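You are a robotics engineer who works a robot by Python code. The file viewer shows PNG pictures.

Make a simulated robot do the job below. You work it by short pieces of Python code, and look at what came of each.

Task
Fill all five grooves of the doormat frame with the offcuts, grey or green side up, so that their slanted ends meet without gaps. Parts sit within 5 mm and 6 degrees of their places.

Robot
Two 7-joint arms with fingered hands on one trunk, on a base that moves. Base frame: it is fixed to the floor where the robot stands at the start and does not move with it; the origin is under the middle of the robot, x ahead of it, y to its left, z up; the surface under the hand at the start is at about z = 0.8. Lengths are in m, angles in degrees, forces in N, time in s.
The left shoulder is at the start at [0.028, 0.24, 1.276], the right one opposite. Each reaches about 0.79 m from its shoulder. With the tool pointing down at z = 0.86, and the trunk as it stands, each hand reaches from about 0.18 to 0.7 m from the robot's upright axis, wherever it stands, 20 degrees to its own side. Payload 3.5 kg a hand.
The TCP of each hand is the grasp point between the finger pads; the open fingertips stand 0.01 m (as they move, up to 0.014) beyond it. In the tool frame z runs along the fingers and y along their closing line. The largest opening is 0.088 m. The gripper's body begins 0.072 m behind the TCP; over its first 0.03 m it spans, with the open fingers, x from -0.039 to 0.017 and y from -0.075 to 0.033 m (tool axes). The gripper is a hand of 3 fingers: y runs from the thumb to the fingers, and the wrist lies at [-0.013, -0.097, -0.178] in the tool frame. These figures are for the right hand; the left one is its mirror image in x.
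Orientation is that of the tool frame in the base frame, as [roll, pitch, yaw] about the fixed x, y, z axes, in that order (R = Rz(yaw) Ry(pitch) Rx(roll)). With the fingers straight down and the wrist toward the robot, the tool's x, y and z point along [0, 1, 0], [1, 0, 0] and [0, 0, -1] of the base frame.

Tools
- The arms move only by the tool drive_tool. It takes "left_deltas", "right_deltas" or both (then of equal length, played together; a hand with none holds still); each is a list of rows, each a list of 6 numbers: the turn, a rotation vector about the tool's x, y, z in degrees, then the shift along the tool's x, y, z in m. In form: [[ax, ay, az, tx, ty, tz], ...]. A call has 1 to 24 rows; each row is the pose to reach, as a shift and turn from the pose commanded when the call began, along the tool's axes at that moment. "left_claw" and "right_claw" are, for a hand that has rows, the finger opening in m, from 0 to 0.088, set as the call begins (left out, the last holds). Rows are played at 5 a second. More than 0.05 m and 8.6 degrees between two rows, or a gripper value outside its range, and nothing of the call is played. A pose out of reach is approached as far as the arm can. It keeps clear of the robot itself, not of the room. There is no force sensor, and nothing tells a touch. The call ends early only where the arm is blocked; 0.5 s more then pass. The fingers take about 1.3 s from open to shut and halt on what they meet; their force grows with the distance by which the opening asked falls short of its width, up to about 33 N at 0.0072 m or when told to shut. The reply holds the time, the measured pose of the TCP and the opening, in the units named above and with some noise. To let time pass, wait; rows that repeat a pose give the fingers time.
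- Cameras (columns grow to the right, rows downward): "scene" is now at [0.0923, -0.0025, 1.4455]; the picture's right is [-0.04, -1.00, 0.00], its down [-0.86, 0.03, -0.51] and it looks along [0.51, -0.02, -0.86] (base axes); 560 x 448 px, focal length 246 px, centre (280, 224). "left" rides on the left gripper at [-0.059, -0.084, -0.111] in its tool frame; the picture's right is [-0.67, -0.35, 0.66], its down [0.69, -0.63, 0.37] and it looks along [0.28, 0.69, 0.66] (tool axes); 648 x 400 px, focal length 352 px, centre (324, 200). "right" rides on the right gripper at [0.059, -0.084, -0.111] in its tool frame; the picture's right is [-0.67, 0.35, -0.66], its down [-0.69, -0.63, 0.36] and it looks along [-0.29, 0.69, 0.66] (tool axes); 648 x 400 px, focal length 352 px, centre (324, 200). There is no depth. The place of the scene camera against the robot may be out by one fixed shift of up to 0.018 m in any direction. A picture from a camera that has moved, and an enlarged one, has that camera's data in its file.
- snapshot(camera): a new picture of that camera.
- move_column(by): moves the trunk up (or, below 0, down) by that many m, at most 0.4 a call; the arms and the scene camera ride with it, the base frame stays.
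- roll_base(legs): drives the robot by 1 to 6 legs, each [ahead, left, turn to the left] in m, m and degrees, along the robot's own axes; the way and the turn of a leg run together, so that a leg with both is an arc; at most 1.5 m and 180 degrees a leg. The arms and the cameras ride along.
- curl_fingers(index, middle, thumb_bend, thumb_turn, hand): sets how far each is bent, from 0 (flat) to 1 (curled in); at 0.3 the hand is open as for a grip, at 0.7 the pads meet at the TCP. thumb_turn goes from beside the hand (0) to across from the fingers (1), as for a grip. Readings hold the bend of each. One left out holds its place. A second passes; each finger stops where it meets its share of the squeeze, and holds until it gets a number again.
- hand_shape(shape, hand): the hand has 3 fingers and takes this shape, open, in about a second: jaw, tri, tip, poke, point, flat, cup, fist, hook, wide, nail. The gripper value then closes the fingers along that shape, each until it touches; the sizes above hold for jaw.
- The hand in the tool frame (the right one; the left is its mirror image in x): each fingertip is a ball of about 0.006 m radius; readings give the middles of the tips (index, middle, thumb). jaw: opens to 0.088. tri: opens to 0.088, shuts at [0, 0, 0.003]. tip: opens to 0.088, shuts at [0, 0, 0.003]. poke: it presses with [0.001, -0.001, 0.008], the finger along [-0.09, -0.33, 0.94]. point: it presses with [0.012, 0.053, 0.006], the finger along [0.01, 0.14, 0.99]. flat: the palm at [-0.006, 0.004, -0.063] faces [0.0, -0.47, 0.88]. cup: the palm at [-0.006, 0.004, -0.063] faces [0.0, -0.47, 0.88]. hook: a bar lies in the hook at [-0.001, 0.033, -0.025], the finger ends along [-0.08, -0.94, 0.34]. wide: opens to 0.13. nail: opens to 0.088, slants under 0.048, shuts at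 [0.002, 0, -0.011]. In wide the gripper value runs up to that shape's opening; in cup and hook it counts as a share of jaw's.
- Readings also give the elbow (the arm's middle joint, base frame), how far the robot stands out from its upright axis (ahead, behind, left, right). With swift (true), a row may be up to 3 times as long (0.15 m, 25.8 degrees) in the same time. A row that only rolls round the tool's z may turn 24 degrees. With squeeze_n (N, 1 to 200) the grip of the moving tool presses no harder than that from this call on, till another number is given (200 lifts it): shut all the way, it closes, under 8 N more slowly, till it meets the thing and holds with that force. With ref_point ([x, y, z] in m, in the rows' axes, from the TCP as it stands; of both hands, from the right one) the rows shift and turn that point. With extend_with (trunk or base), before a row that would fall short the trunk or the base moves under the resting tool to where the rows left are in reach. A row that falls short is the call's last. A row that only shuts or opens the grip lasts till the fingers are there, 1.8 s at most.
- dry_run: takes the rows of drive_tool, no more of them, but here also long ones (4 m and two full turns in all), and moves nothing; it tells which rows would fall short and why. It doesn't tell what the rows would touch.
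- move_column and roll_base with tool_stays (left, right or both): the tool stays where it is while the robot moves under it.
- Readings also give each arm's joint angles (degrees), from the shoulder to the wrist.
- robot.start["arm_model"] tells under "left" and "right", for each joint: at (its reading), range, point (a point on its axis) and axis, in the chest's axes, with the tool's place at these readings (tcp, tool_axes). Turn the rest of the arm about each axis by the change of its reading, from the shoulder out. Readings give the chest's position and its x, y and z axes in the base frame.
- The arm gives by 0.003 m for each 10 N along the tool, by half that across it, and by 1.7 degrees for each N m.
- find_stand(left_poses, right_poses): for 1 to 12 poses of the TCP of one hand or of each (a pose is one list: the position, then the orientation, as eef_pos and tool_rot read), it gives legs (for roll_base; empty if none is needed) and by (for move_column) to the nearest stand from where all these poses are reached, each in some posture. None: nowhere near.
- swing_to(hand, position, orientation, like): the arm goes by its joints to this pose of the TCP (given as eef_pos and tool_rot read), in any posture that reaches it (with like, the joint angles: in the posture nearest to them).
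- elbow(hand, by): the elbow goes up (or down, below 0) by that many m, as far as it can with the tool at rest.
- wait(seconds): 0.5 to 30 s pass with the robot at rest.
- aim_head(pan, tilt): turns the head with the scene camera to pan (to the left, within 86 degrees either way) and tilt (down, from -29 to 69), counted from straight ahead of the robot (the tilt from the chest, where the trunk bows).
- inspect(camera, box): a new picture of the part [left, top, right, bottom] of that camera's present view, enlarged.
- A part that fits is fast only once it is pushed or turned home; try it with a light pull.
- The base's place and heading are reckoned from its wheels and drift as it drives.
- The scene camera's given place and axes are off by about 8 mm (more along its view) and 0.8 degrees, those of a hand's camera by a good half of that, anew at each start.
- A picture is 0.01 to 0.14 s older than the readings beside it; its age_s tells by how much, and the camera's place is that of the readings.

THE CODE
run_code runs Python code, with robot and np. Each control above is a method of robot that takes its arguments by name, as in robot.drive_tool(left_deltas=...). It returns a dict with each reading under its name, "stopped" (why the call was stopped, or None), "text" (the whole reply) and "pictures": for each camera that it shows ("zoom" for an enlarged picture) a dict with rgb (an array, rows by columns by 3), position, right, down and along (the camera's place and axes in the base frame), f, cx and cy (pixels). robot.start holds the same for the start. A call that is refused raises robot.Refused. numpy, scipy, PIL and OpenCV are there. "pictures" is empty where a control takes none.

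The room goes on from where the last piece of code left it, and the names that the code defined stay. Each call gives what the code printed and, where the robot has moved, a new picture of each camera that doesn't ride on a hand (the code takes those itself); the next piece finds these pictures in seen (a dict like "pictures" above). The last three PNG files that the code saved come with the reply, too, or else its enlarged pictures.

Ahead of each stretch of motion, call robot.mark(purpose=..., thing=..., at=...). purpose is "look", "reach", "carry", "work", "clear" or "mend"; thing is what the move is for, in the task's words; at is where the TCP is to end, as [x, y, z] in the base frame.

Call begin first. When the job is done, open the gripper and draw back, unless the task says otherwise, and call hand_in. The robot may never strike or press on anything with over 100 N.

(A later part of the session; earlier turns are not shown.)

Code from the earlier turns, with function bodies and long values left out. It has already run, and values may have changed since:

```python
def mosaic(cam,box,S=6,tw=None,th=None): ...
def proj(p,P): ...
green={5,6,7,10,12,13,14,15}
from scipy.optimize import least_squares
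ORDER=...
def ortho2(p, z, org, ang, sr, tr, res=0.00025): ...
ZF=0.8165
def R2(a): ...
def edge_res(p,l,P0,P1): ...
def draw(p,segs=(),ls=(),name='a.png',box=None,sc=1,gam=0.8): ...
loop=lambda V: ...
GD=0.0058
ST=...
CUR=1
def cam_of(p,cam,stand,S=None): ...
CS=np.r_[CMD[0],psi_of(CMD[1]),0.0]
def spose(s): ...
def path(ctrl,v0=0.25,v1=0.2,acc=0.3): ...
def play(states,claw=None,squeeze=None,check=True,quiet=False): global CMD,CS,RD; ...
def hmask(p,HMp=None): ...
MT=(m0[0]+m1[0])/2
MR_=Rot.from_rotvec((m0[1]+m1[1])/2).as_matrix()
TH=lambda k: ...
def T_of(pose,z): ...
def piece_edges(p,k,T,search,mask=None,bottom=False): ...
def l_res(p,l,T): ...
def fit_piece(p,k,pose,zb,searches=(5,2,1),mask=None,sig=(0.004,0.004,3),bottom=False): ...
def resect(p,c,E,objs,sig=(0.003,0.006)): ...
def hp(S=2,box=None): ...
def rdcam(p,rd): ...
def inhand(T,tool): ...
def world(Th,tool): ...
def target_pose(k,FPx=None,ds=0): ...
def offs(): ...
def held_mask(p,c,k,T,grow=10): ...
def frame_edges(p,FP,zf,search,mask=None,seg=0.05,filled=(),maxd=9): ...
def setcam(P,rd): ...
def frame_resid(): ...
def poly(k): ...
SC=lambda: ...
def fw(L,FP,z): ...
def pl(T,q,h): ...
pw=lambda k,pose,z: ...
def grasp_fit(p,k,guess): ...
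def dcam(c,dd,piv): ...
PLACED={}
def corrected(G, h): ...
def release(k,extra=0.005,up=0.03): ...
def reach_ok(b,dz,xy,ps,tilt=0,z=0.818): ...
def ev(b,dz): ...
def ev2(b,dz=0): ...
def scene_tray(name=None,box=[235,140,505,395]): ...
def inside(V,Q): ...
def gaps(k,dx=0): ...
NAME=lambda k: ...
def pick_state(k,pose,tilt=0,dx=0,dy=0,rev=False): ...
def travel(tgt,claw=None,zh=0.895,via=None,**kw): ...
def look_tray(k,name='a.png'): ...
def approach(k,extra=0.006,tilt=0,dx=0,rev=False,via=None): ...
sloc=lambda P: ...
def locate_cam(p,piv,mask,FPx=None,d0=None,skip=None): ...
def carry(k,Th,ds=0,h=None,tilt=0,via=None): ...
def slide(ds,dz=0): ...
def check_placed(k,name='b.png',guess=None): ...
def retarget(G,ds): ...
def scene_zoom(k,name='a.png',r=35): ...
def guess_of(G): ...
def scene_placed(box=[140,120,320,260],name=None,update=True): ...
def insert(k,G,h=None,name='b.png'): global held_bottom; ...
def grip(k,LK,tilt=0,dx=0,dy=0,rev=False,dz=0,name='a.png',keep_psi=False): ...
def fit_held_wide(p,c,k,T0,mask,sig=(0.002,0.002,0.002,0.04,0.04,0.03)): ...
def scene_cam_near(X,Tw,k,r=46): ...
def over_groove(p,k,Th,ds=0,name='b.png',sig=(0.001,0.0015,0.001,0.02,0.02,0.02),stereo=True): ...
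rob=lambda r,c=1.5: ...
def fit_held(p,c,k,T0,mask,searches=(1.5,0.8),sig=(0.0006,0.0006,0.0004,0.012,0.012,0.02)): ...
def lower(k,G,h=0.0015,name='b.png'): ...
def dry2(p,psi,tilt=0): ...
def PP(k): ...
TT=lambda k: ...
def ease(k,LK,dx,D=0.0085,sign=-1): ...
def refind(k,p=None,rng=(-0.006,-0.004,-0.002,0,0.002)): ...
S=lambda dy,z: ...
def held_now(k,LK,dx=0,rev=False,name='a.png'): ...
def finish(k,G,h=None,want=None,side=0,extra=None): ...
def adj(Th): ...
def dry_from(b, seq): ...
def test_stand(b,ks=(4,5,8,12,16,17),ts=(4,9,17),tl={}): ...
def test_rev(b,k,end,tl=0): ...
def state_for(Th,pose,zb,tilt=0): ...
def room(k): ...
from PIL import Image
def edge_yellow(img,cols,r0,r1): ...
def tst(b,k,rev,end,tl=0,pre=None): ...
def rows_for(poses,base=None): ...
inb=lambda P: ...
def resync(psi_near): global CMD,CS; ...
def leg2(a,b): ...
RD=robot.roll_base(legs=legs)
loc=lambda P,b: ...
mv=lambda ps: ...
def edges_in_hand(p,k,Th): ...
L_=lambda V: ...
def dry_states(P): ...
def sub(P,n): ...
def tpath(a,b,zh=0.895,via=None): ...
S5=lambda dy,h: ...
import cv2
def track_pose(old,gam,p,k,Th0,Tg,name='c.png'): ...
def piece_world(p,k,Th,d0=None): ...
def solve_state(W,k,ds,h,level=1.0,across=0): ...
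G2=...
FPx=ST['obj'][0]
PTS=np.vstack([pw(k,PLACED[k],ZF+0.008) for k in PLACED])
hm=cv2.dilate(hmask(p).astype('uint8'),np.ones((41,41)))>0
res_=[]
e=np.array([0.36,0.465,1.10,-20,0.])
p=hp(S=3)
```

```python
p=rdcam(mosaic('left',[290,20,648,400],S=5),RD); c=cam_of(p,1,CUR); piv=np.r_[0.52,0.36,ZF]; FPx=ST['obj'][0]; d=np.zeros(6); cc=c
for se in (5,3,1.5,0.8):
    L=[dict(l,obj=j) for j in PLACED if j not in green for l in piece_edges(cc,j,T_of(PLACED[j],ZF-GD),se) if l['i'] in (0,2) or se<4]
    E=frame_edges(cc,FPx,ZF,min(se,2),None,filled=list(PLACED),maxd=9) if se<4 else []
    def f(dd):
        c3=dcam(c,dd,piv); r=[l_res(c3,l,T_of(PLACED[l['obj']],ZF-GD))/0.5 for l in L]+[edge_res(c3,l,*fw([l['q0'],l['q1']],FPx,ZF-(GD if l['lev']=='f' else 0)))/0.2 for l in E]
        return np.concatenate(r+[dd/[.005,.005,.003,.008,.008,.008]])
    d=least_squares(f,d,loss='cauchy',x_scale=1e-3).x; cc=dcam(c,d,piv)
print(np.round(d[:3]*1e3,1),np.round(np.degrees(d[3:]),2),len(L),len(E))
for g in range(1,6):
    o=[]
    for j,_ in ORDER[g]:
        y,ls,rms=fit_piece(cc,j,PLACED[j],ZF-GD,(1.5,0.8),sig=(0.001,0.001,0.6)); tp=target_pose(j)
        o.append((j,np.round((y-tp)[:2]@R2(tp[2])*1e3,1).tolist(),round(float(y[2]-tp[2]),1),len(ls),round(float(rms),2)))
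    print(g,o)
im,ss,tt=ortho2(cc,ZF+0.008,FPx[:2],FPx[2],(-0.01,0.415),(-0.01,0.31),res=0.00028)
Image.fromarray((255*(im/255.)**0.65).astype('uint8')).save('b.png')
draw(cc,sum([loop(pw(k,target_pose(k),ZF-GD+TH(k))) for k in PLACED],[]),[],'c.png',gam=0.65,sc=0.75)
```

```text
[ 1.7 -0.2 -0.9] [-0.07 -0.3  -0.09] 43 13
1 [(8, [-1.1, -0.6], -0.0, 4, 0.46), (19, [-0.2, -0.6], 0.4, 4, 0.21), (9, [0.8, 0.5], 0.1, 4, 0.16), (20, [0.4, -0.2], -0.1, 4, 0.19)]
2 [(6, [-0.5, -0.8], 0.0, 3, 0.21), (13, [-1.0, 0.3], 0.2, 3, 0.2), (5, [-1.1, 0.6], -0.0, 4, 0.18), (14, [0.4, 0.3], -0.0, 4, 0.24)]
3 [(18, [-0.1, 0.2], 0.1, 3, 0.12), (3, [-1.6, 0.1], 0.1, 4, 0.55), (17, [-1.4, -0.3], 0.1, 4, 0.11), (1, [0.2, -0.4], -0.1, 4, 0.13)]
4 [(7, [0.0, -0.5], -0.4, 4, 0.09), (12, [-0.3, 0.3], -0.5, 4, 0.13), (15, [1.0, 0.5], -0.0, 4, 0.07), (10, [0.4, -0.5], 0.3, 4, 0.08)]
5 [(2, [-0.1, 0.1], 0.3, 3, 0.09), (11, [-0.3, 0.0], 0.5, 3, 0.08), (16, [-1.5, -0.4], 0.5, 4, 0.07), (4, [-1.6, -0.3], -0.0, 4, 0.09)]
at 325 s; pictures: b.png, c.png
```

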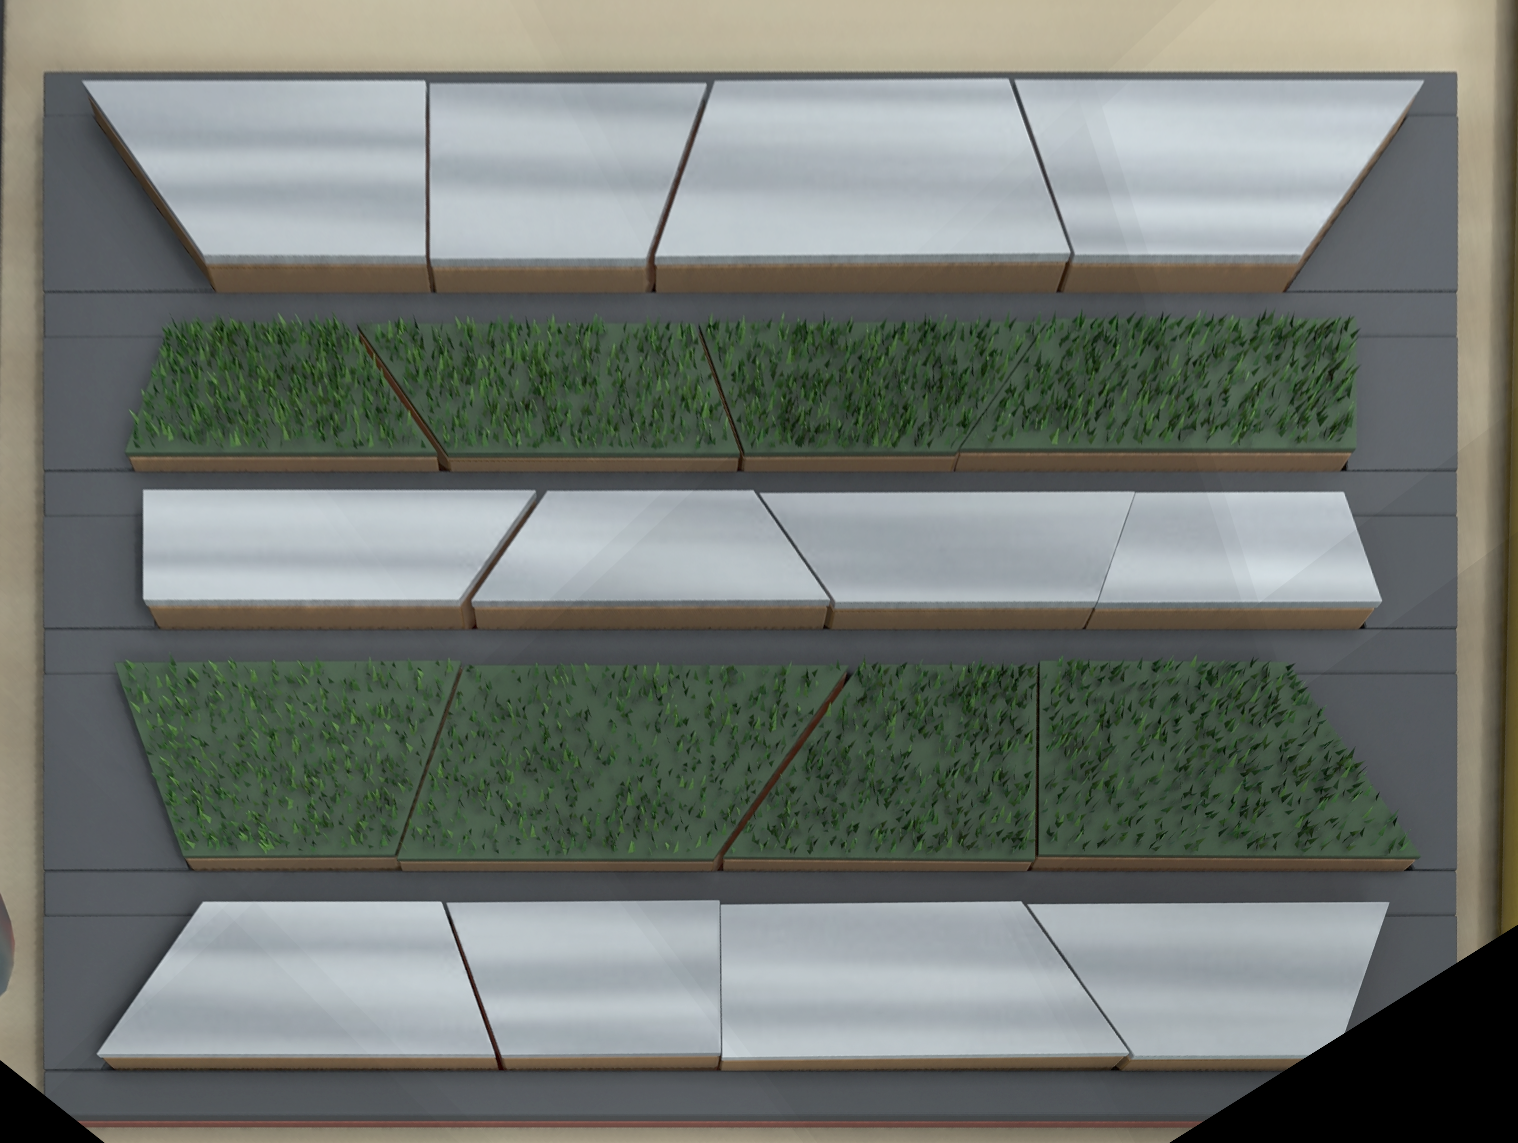

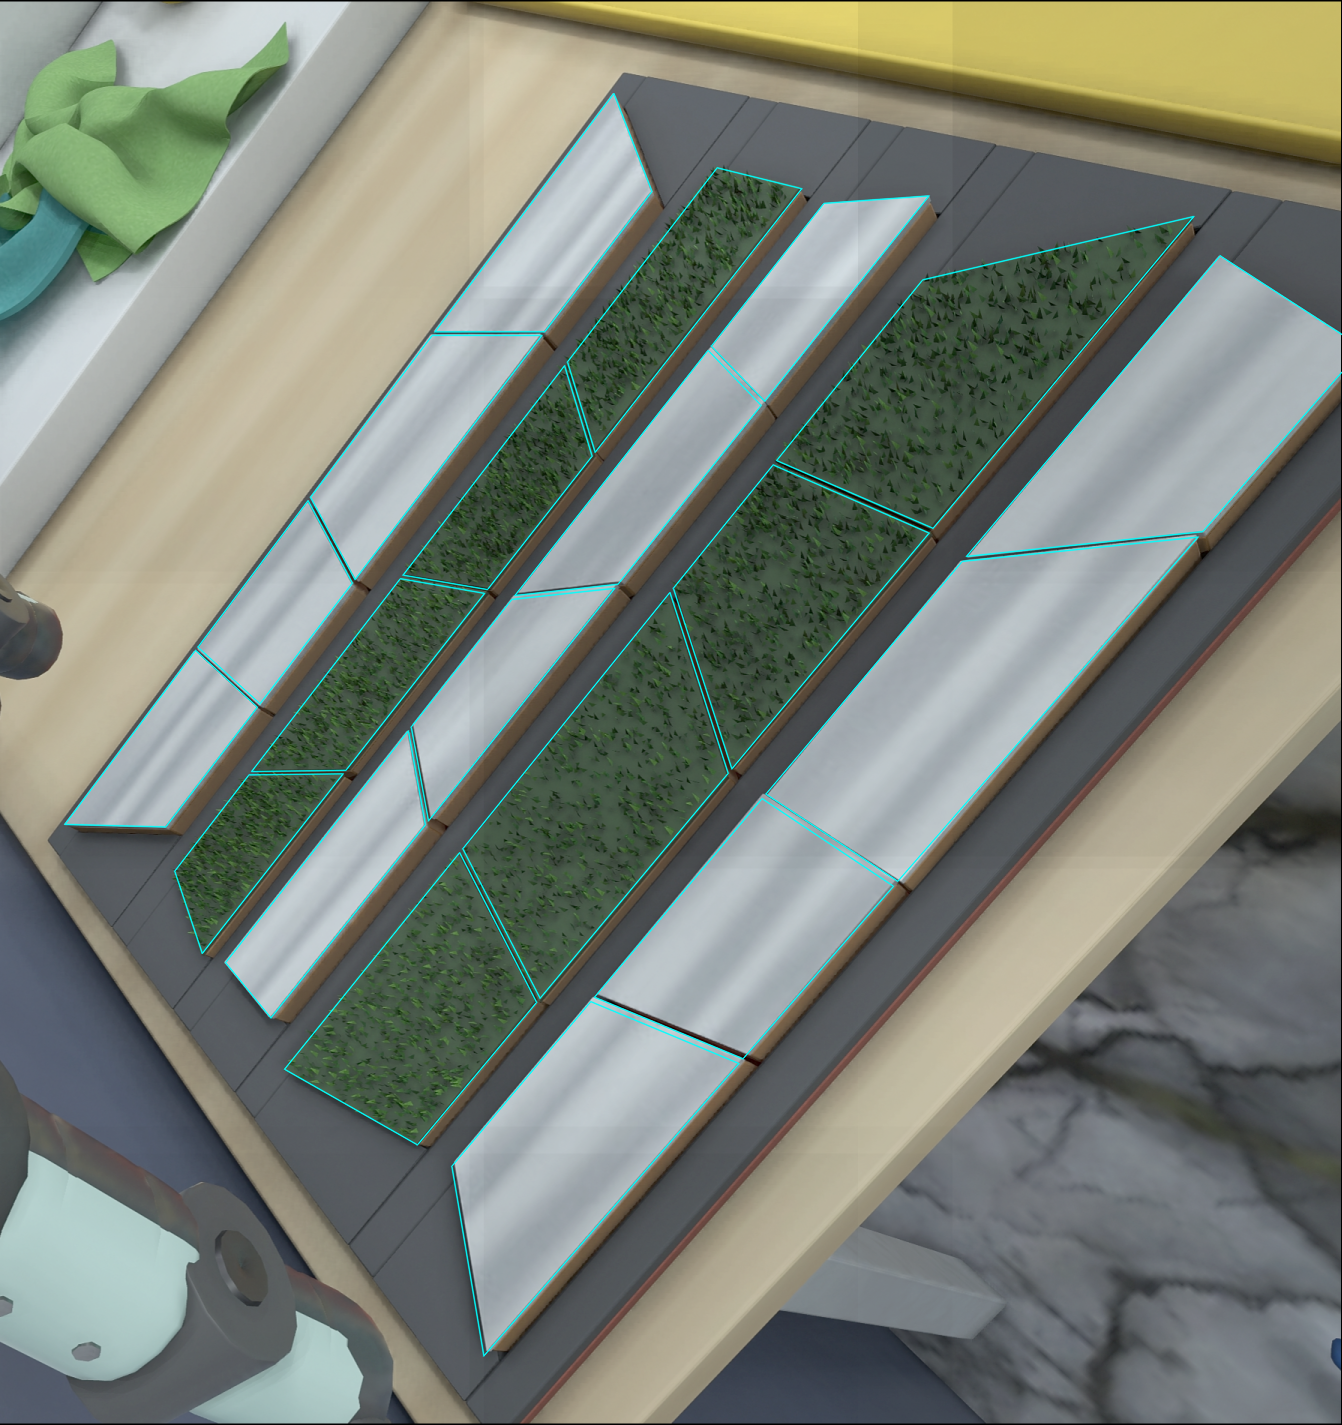

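Request:
hand_in()

```text
Handed in.
```

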